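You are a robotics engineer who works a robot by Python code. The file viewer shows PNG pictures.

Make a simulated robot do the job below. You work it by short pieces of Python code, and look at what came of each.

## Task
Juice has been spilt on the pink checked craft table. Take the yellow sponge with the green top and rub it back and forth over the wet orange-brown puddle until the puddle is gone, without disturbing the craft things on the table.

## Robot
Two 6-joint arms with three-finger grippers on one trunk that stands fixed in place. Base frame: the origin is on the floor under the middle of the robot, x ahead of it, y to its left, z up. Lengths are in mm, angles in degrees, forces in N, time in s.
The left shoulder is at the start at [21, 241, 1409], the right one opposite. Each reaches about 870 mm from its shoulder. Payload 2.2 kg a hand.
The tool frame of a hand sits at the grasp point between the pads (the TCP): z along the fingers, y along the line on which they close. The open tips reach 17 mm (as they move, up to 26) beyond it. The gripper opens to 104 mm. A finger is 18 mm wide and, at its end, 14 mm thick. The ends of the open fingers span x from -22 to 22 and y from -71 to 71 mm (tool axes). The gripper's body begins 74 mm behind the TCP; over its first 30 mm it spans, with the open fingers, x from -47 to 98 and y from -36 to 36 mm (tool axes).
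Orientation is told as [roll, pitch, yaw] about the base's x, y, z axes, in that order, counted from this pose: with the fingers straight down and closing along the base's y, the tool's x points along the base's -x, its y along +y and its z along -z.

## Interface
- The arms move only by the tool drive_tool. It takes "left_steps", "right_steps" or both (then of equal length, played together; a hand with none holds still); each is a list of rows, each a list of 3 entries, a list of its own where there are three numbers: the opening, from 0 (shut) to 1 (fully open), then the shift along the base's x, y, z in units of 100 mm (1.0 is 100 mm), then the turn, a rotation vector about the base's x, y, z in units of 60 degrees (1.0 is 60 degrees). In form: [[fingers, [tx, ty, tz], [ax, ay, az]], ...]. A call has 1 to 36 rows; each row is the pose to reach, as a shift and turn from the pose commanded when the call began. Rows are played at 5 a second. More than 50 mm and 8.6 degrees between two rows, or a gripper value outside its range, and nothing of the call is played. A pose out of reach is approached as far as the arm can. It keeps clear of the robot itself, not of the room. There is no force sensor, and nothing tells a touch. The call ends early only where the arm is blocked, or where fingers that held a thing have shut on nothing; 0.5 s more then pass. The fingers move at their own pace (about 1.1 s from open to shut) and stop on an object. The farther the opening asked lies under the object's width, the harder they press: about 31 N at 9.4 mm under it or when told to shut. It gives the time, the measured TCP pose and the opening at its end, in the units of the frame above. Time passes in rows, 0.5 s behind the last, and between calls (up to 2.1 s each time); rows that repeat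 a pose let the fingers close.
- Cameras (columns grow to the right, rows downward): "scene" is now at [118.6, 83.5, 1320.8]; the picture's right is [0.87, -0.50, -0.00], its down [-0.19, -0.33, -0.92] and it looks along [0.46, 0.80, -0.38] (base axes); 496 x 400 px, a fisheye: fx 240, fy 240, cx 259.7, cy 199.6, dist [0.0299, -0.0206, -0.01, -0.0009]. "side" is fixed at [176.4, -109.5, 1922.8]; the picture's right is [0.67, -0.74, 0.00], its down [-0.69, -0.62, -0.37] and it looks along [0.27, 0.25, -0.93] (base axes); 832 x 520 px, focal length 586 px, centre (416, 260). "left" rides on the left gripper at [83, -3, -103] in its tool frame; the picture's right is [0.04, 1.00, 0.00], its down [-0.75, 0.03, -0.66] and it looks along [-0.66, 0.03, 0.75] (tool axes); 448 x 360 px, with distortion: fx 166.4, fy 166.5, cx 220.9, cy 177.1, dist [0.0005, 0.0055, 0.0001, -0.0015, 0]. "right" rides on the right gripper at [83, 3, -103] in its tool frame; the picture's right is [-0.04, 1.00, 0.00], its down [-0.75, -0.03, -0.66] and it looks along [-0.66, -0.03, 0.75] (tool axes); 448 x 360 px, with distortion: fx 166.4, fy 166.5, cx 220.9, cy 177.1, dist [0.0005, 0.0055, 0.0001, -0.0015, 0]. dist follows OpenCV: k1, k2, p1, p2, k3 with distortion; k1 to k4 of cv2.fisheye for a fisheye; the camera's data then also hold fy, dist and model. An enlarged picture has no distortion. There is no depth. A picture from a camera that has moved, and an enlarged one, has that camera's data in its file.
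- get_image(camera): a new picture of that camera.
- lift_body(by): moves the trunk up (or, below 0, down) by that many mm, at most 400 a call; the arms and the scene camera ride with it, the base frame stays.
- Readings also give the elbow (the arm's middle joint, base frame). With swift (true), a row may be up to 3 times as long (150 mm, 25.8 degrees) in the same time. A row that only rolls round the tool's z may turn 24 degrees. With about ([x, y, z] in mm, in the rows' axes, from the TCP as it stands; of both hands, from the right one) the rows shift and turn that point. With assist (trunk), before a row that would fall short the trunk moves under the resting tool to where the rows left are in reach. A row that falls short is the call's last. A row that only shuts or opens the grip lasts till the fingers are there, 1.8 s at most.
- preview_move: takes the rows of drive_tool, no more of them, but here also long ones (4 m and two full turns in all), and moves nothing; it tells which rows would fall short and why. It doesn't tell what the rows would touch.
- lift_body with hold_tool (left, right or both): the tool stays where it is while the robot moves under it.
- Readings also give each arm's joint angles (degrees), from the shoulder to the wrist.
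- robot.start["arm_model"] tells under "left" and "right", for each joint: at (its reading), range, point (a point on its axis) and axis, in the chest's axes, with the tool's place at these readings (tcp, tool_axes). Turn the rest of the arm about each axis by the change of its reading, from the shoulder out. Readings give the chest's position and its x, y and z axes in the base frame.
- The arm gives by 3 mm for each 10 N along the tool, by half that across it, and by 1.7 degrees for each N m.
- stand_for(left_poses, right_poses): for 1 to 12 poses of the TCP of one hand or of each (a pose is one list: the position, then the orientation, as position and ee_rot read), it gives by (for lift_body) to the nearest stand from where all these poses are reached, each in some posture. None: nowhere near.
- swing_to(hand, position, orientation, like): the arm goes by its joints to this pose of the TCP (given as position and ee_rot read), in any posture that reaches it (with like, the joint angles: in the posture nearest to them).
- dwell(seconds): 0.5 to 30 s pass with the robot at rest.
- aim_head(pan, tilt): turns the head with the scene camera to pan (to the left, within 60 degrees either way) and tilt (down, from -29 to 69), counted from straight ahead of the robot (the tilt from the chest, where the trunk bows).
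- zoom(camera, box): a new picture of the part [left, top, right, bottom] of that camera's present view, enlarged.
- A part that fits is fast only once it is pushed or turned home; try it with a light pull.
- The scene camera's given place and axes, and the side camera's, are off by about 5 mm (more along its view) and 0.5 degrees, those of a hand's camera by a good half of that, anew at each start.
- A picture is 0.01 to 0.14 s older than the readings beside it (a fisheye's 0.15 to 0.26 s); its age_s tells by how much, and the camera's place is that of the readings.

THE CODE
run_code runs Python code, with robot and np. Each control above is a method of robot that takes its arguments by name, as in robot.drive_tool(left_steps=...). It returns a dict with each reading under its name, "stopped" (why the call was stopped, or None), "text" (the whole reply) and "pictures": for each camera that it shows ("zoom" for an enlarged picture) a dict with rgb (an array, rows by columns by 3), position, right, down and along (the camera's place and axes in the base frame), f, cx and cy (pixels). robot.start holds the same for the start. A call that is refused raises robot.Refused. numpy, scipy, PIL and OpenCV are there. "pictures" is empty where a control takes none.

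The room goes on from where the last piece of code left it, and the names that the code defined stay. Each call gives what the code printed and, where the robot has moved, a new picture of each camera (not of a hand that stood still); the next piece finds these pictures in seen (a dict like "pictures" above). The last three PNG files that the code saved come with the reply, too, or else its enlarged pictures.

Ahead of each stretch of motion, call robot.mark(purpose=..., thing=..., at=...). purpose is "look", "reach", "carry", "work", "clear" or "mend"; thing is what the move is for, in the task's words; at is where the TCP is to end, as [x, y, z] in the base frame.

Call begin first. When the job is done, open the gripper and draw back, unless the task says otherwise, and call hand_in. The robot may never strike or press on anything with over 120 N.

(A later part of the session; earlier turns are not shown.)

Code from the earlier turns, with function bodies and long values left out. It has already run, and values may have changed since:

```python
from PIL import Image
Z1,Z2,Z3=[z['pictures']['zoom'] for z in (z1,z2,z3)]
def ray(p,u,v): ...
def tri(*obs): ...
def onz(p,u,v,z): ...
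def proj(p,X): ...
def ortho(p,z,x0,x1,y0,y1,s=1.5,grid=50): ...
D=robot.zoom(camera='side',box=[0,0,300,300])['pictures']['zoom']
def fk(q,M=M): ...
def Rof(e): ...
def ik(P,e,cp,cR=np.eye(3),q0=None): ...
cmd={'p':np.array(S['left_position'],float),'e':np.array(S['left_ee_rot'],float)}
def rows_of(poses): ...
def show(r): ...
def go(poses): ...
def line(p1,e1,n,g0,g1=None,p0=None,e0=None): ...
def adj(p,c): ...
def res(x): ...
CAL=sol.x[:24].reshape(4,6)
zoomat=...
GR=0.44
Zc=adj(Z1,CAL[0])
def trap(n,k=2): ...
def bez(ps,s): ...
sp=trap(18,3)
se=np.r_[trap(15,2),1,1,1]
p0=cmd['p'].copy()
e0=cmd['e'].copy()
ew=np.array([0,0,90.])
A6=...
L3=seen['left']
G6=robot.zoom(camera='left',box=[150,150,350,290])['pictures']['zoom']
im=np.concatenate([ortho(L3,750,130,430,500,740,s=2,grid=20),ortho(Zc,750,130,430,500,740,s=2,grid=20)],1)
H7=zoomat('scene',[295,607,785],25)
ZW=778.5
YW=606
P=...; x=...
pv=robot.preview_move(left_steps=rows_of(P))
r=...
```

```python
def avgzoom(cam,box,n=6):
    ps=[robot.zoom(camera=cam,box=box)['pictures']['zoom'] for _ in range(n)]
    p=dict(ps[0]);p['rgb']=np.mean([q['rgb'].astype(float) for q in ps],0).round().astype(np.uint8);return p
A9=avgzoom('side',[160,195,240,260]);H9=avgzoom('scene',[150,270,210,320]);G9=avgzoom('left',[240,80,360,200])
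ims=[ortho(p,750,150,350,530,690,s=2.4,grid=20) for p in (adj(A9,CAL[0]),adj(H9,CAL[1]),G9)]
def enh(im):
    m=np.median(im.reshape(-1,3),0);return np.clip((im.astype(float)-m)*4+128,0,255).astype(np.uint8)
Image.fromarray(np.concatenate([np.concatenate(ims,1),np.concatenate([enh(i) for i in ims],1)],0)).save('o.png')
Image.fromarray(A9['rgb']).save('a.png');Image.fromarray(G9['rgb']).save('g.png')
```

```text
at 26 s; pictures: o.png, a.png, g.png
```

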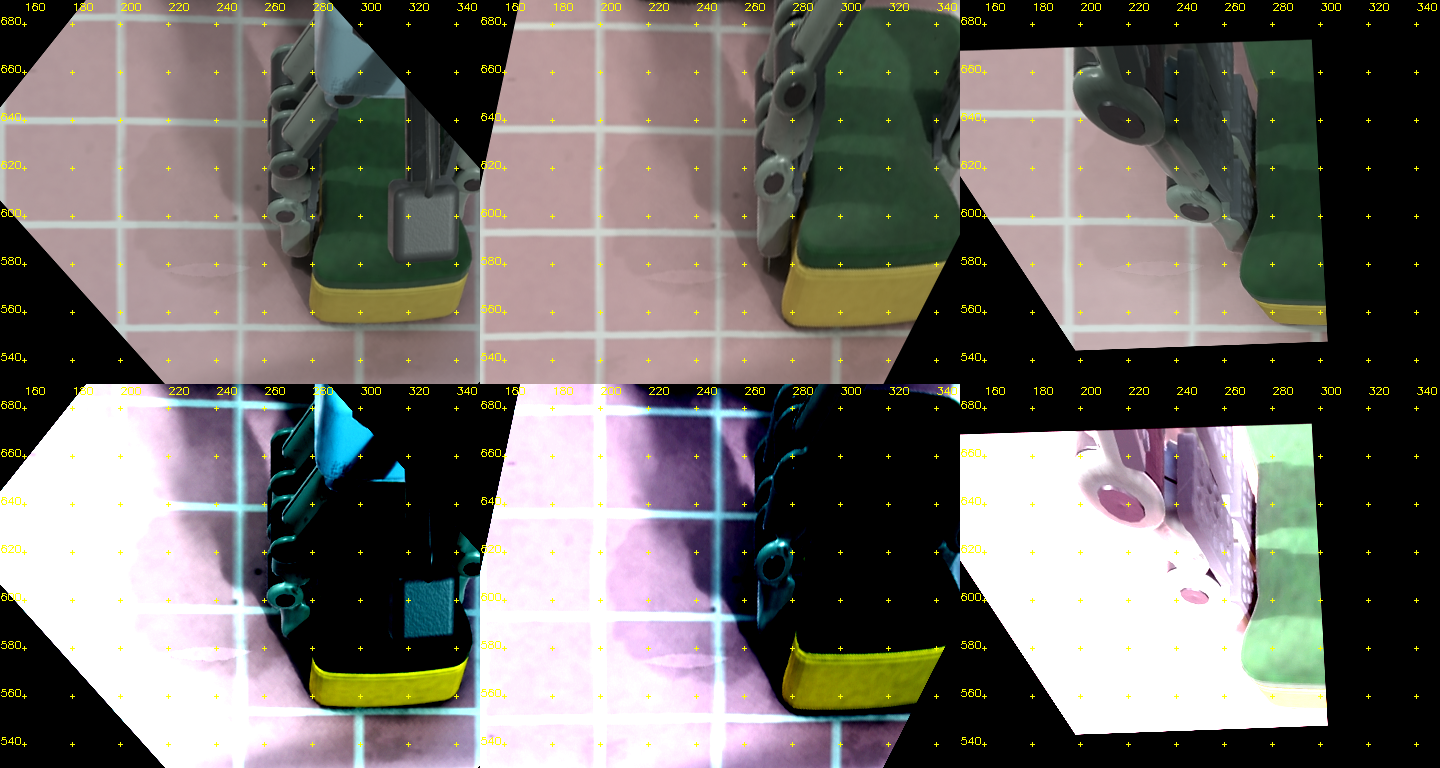

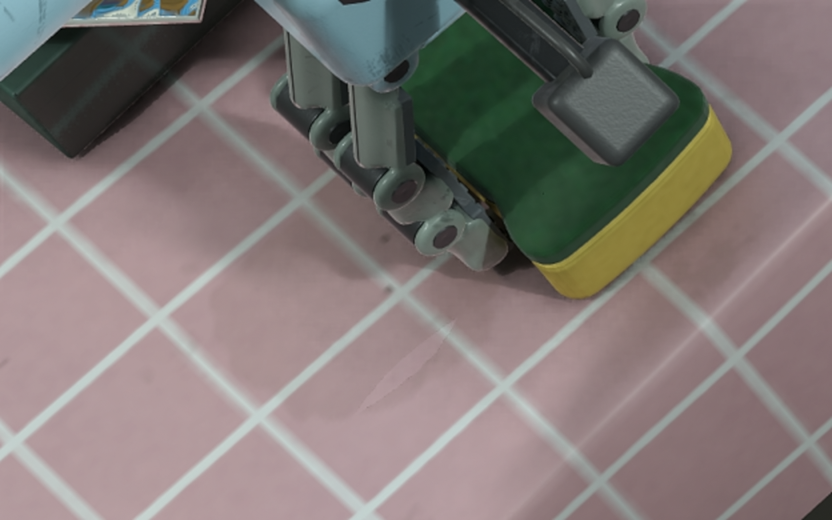

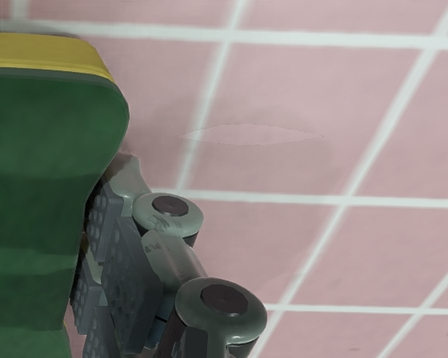

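```python
P=line([195,YW,ZW],ew,5,GR)+line([340,YW,ZW],ew,7,GR,p0=[195,YW,ZW],e0=ew)
pv=robot.preview_move(left_steps=rows_of(P));print(pv['text'])
if 'every row' in pv['text']:
    robot.mark(purpose='work',thing='wet orange-brown puddle',at=[340,YW,ZW])
    r=go(P)
    A10=avgzoom('side',[160,195,240,260],3);H10=avgzoom('scene',[150,270,210,320],3);G10=avgzoom('left',[240,80,380,200],3)
    Image.fromarray(A10['rgb']).save('a.png');Image.fromarray(G10['rgb']).save('g.png');Image.fromarray(H10['rgb']).save('h.png')
```

```text
every row is in reach
{'stopped': None, 'clock': 28.9, 'left_position': [340.3, 604.8, 778.6], 'left_ee_rot': [0.2, -0.2, 89.9], 'left_opening': 48.0, 'left_joint angles': [3.7, 45.1, 0.0, 63.3, 47.1, -74.5, 70.6], 'left_elbow': [65.0, 484.7, 1095.2], 'chest position': [3.5, -1.2, 1338.1], 'chest axes': [[1.0, 0.0, -0.013], [0.0, 1.0, 0.0], [0.013, -0.0, 1.0]]}
at 29 s; pictures: scene, left, side, a.png, g.png, h.png
```

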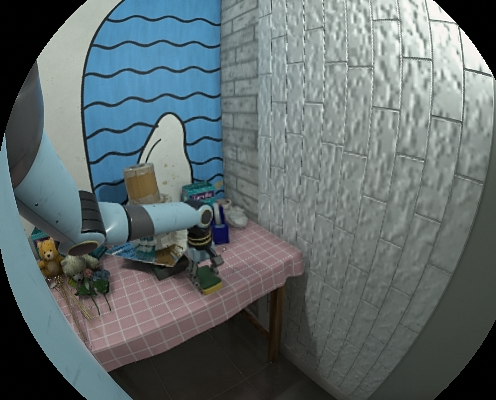

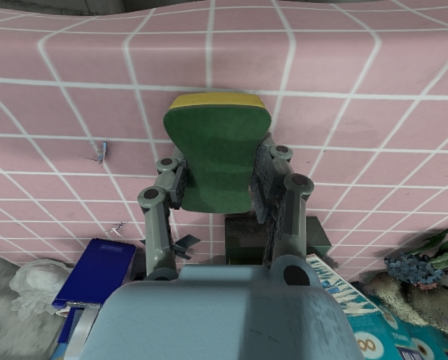

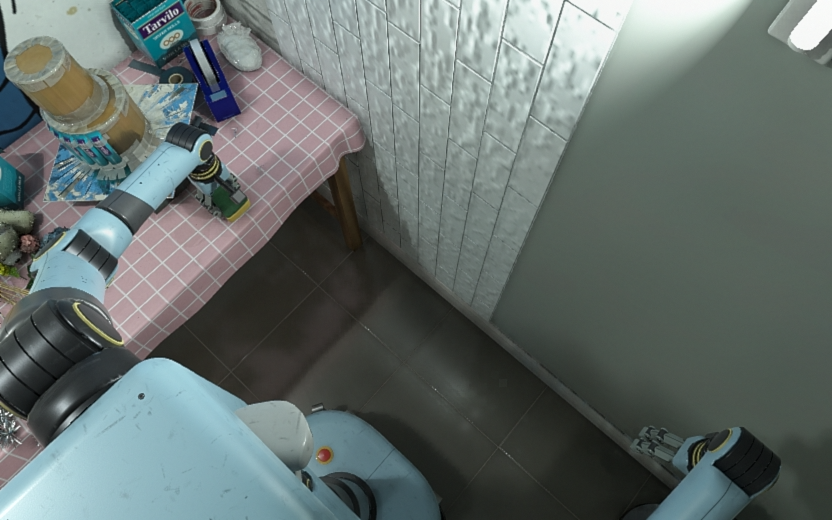

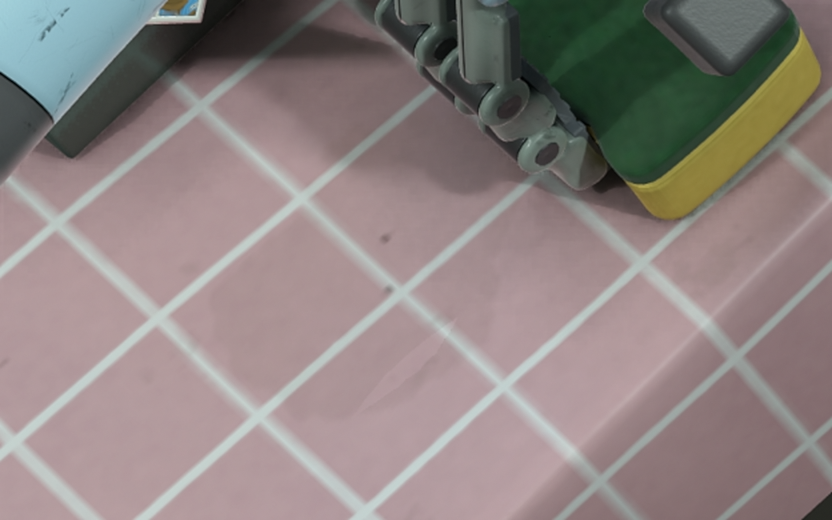

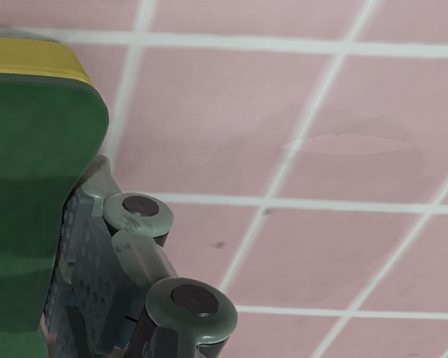

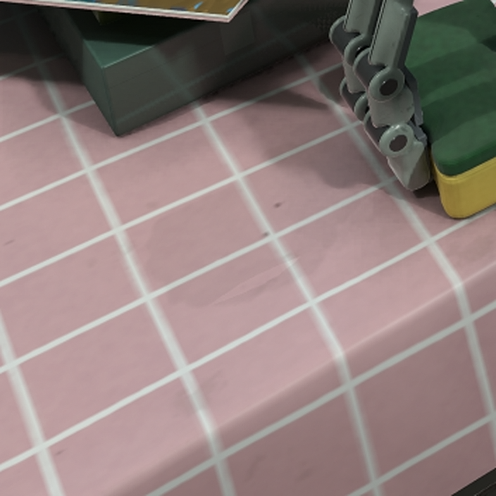

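```python
for p in (A9,A10):
    im=p['rgb'].astype(float);print((im[385:400,300:335].mean((0,1))/im[435:450,345:380].mean((0,1))).round(3),(im[300:330,225:250].mean((0,1))/im[380:400,140:180].mean((0,1))).round(3))
p0=cmd['p'].copy();e0=cmd['e'].copy();eg=np.array([0,0,-15.6])
sp=trap(18,3);se=np.r_[0,0,0,trap(15,2)]
P=[(GR,bez([p0,[340,598,880],[430,585,970],[532,600.5,995]],a),e0+(eg-e0)*b) for a,b in zip(sp,se)]
pv=robot.preview_move(left_steps=rows_of(P));print(pv['text'])
if 'every row' in pv['text']:
    robot.mark(purpose='carry',thing='yellow sponge with the green top',at=[532,601,782])
    r=go(P)
    if r['stopped'] is None:
        r=robot.lift_body(by=-190);show(r)
        H11=zoomat('scene',[532,600,785],35)
```

```text
[0.946 0.941 0.928] [0.942 0.933 0.925]
[0.955 0.951 0.941] [0.957 0.949 0.943]
every row is in reach
{'stopped': None, 'clock': 32.8, 'left_position': [532.2, 600.5, 995.2], 'left_ee_rot': [0.1, -0.1, -15.9], 'left_opening': 48.0, 'left_joint angles': [51.0, 37.1, 0.0, 43.1, 23.0, -98.8, -42.3], 'left_elbow': [252.7, 448.9, 1186.1], 'chest position': [4.3, -0.8, 1338.1], 'chest axes': [[1.0, 0.0, -0.014], [0.0, 1.0, -0.0], [0.014, 0.0, 1.0]]}
{'stopped': None, 'clock': 35.8, 'left_position': [533.2, 601.5, 805.9], 'left_ee_rot': [0.1, -0.1, -15.7], 'left_opening': 48.0, 'left_joint angles': [49.2, 39.7, 0.0, 51.9, 27.9, -101.9, -39.5], 'left_elbow': [249.9, 461.0, 979.9], 'chest position': [23.1, 1.1, 1148.6], 'chest axes': [[0.996, 0.0, -0.089], [0.0, 1.0, -0.0], [0.089, 0.0, 0.996]]}
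at 36 s; pictures: scene, right, left, side, 104_zoom.png
```

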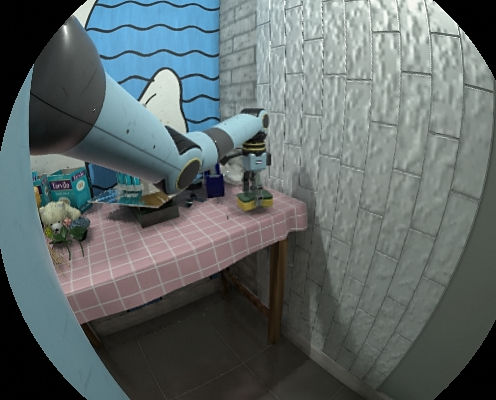

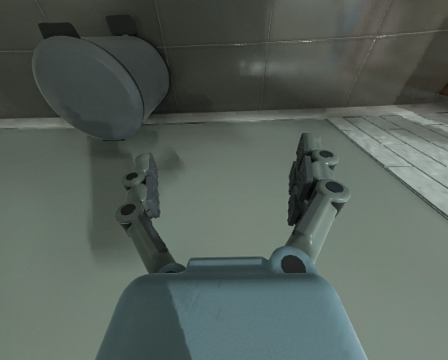

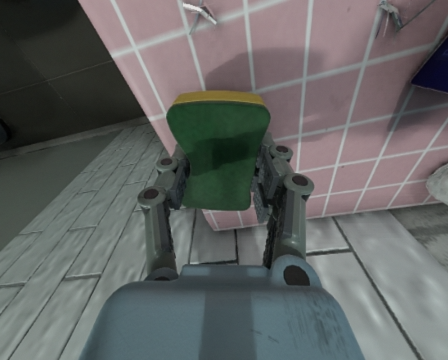

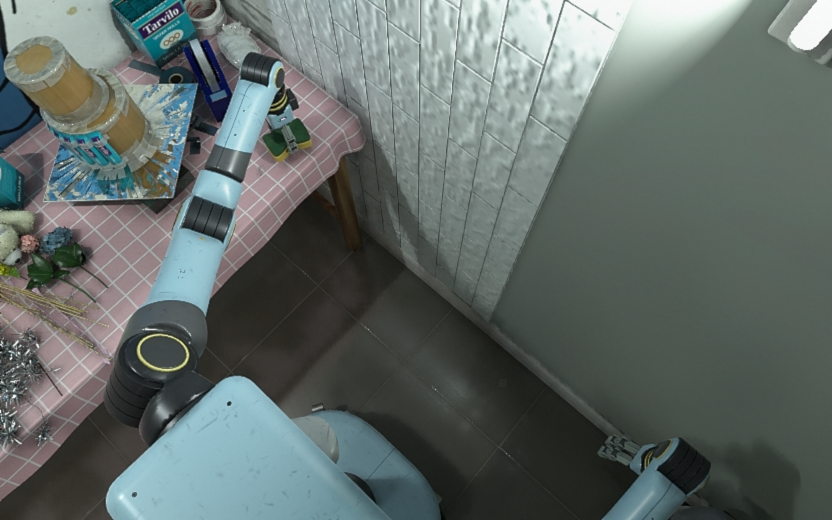

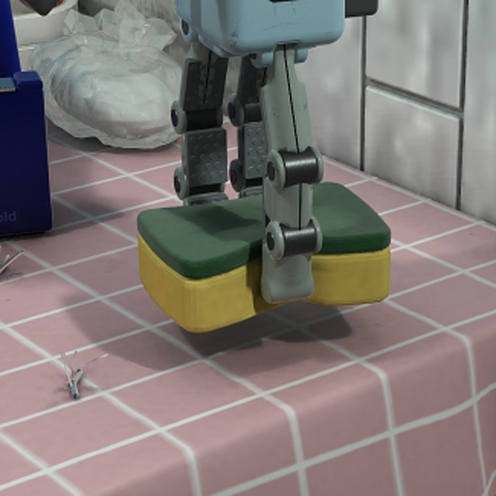

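```python
A11=avgzoom('side',[160,195,240,260],1);H12=avgzoom('scene',[135,215,195,265],3)
Image.fromarray(A11['rgb']).save('a.png');Image.fromarray(H12['rgb']).save('h.png')
ims=[ortho(adj(p,CAL[1]),750,170,330,540,680,s=3,grid=0) for p in (H9,H10,H12)]
def enh(im):
    m=np.median(im[200:400,20:200].reshape(-1,3),0);return np.clip((im.astype(float)/m-1)*700+128,0,255).astype(np.uint8)
Image.fromarray(np.concatenate([np.concatenate(ims,1),np.concatenate([enh(i) for i in ims],1)],0)).save('o.png')
```

```text
at 36 s; pictures: a.png, h.png, o.png
```

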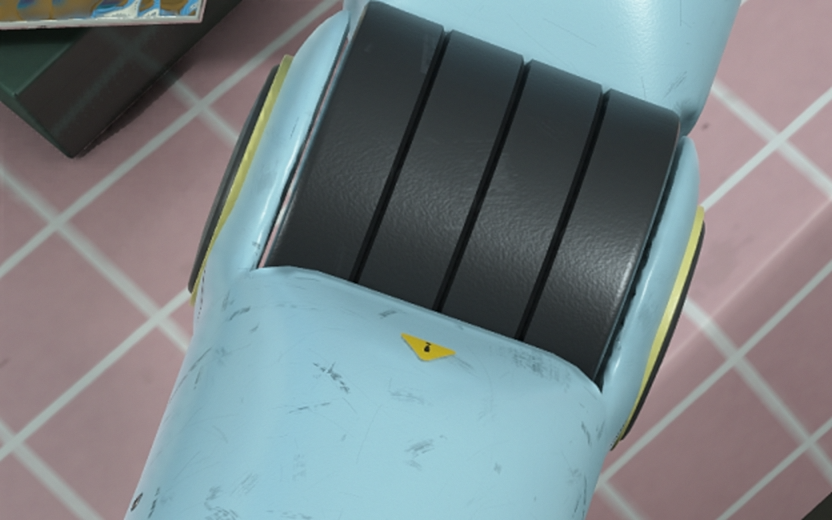

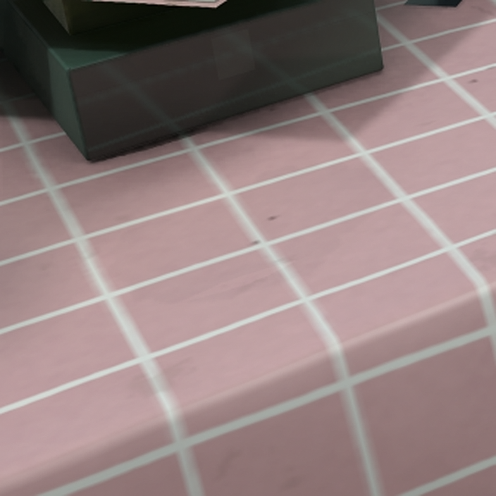

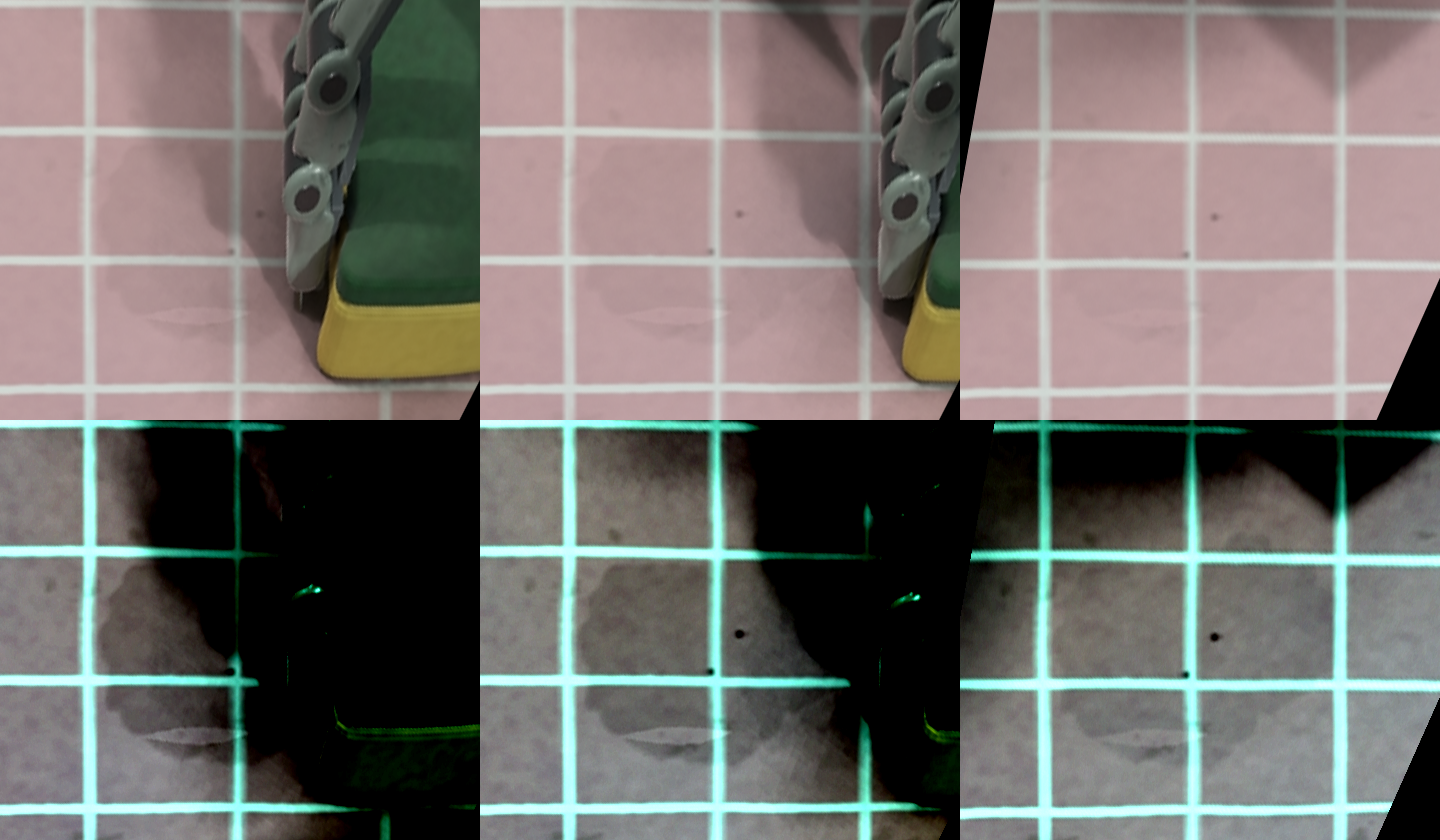

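```python
cmd['p']=np.array(r['left_position'],float);cmd['e']=np.array(r['left_ee_rot'],float)
pd=[532,601.5,781.8]
robot.mark(purpose='carry',thing='yellow sponge with the green top',at=pd)
r=go(line(pd,eg,4,GR))
P=[(0.65,pd,eg),(0.9,pd,eg)]+[(min(1,0.9+0.3*a),bez([pd,[532,601.5,860],[505,570,890]],a),eg) for a in trap(7,2)]
pv=robot.preview_move(left_steps=rows_of(P));print(pv['text'])
if r['stopped'] is None and 'every row' in pv['text']:
    robot.mark(purpose='clear',thing='yellow sponge with the green top',at=[505,570,890])
    r=go(P)
    H13=zoomat('scene',[400,600,785],80);Image.fromarray(H13['rgb']).save('h.png')
    D2=robot.zoom(camera='side',box=[0,0,300,300])['pictures']['zoom']
    Image.fromarray(np.concatenate([D['rgb'],D2['rgb']],0)).save('a.png')
```

```text
{'stopped': None, 'clock': 36.8, 'left_position': [531.5, 601.6, 781.8], 'left_ee_rot': [0.0, -0.1, -15.7], 'left_opening': 48.0, 'left_joint angles': [48.6, 38.8, 0.0, 49.0, 27.4, -98.5, -40.3], 'left_elbow': [248.7, 455.0, 970.2], 'chest position': [23.0, 0.8, 1148.6], 'chest axes': [[0.996, 0.0, -0.089], [0.0, 1.0, 0.0], [0.089, -0.0, 0.996]]}
left hand would fall short: row 8, 9 (row 8: joint 5 at its end (1 is at the shoulder); short by 5.0 mm and 0.0 degrees; another posture of the arm reaches the last pose; with assist the robot looks for a place from which the rows are in reach)
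at 37 s; pictures: scene, left, side
```

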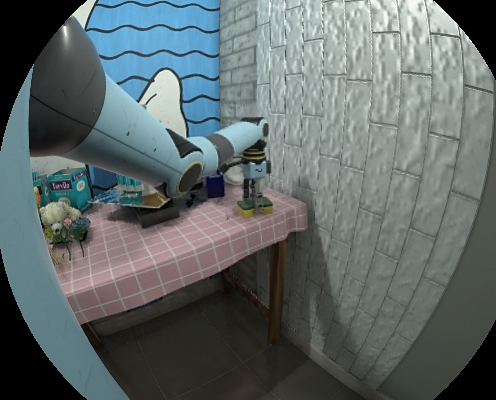

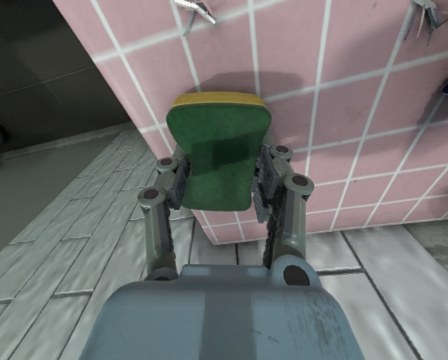

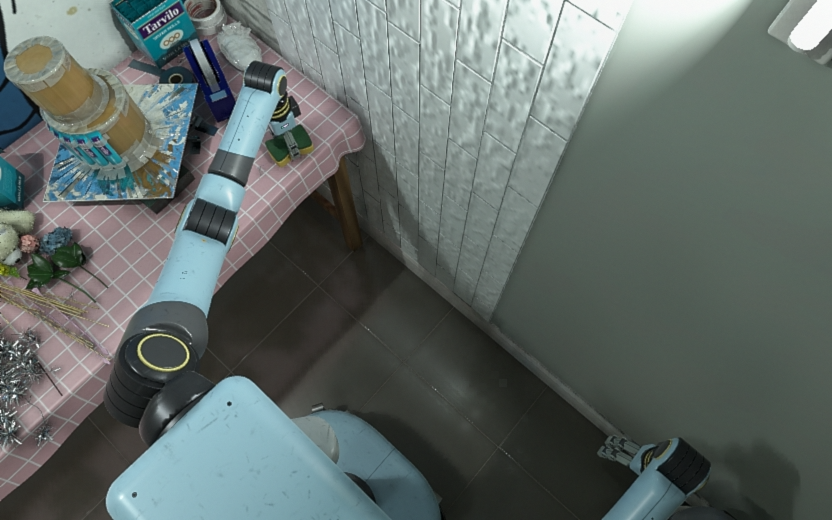

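```python
robot.mark(purpose='clear',thing='yellow sponge with the green top',at=[532,601.5,982])
r=go([(1.0,pd,eg)])
if r['left_opening']>95:
    r=robot.lift_body(by=200);show(r)
    H13=zoomat('scene',[380,640,785],90);Image.fromarray(H13['rgb']).resize((992,992),Image.LANCZOS).save('h.png')
    D2=robot.zoom(camera='side',box=[0,0,300,300])['pictures']['zoom']
    Image.fromarray(np.concatenate([D['rgb'],D2['rgb']],0)).save('a.png')
```

```text
{'stopped': None, 'clock': 37.9, 'left_position': [532.0, 601.0, 781.0], 'left_ee_rot': [-0.1, 0.1, -15.8], 'left_opening': 103.9, 'left_joint angles': [48.6, 38.8, 0.0, 48.9, 27.3, -98.5, -40.3], 'left_elbow': [248.7, 455.0, 970.2], 'chest position': [23.3, 1.1, 1148.5], 'chest axes': [[0.996, 0.0, -0.09], [0.0, 1.0, -0.0], [0.09, 0.0, 0.996]]}
{'stopped': None, 'clock': 40.9, 'left_position': [531.0, 598.9, 980.2], 'left_ee_rot': [-0.1, 0.2, -15.8], 'left_opening': 103.9, 'left_joint angles': [50.5, 36.2, 0.0, 39.4, 22.4, -94.9, -43.1], 'left_elbow': [255.3, 446.0, 1192.4], 'chest position': [4.3, 0.5, 1348.5], 'chest axes': [[1.0, 0.0, -0.012], [0.0, 1.0, -0.0], [0.012, 0.0, 1.0]]}
at 41 s; pictures: scene, right, left, side, h.png, a.png
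```

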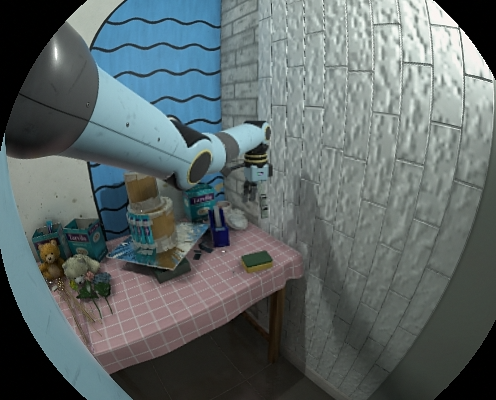

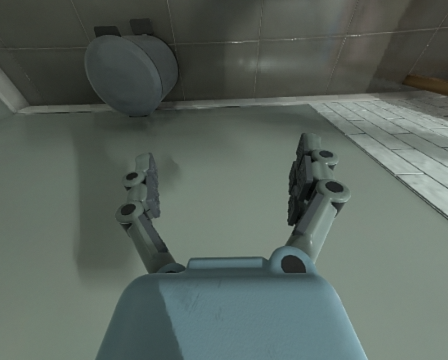

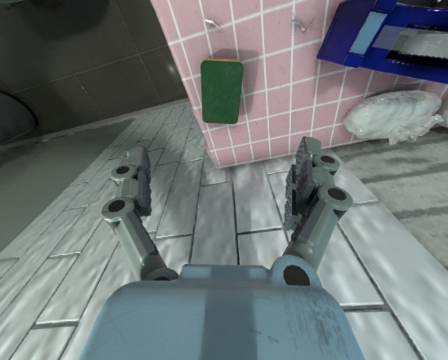

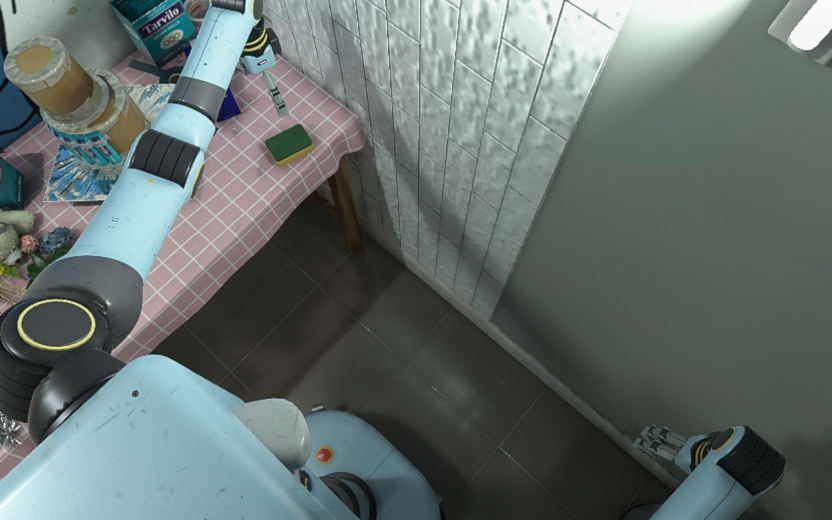

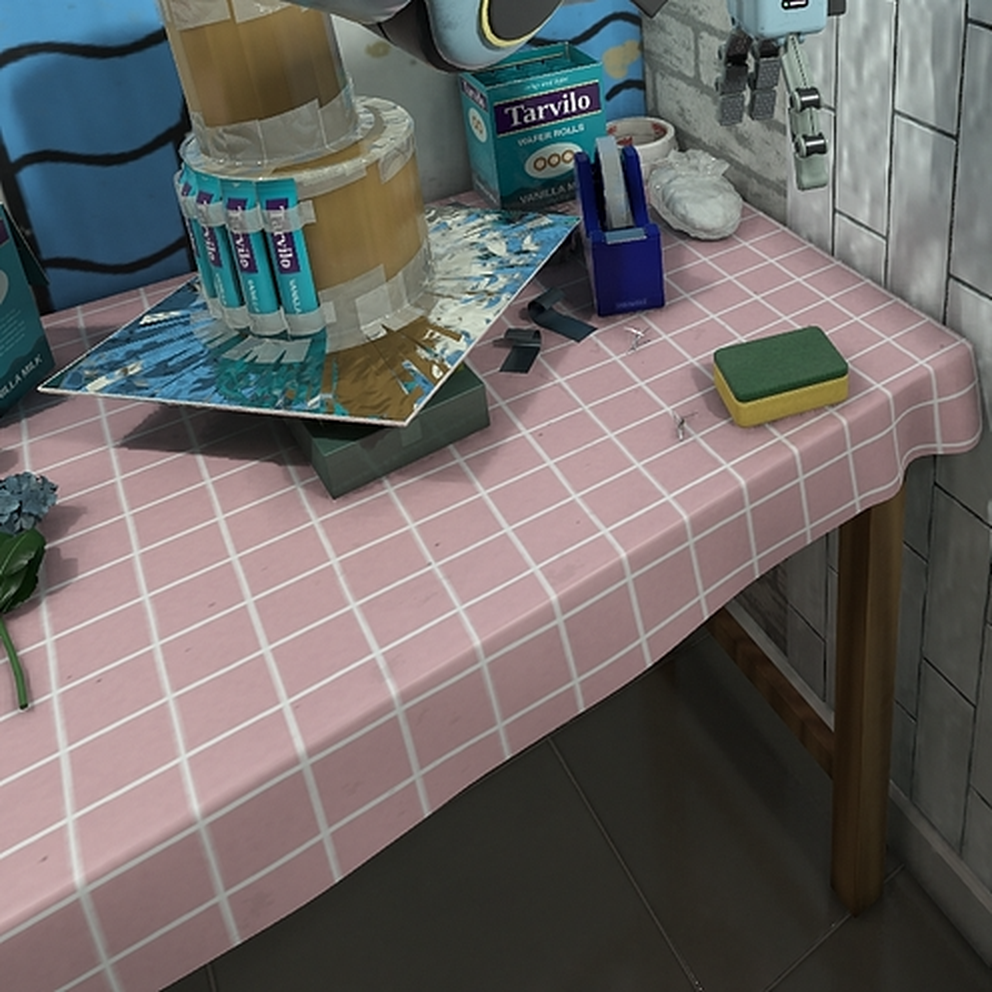

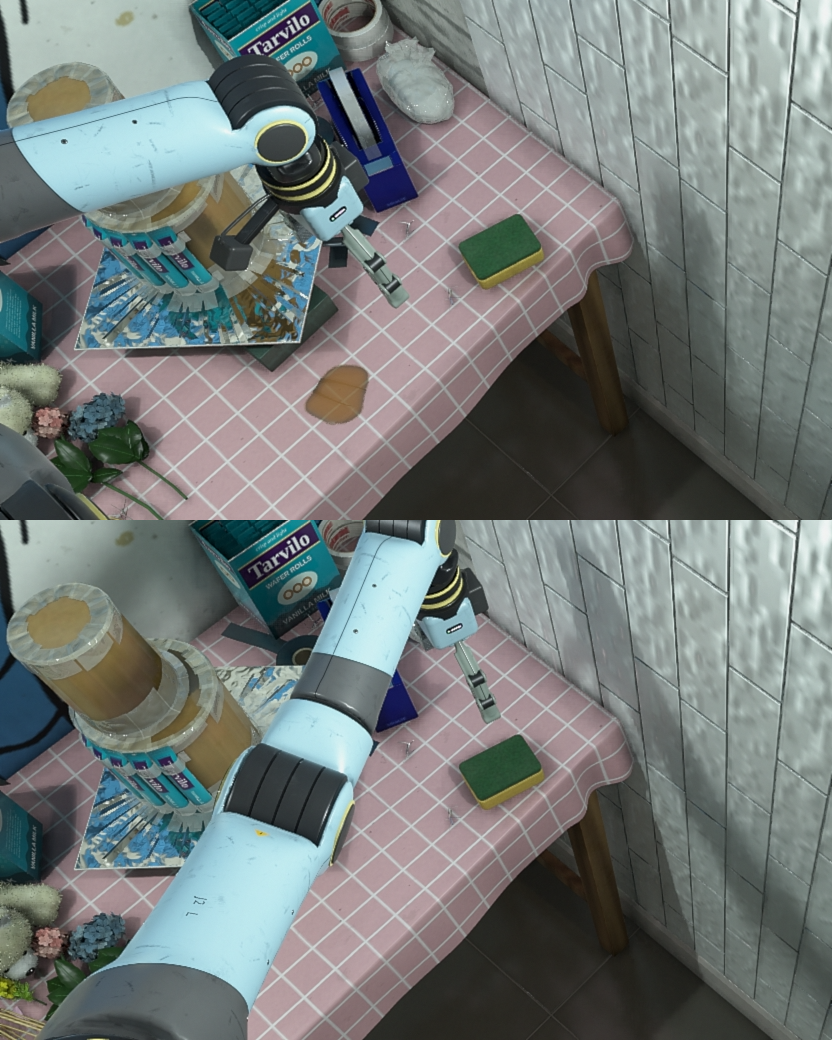

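Request:
hand_in()

```text
Handed in.
```

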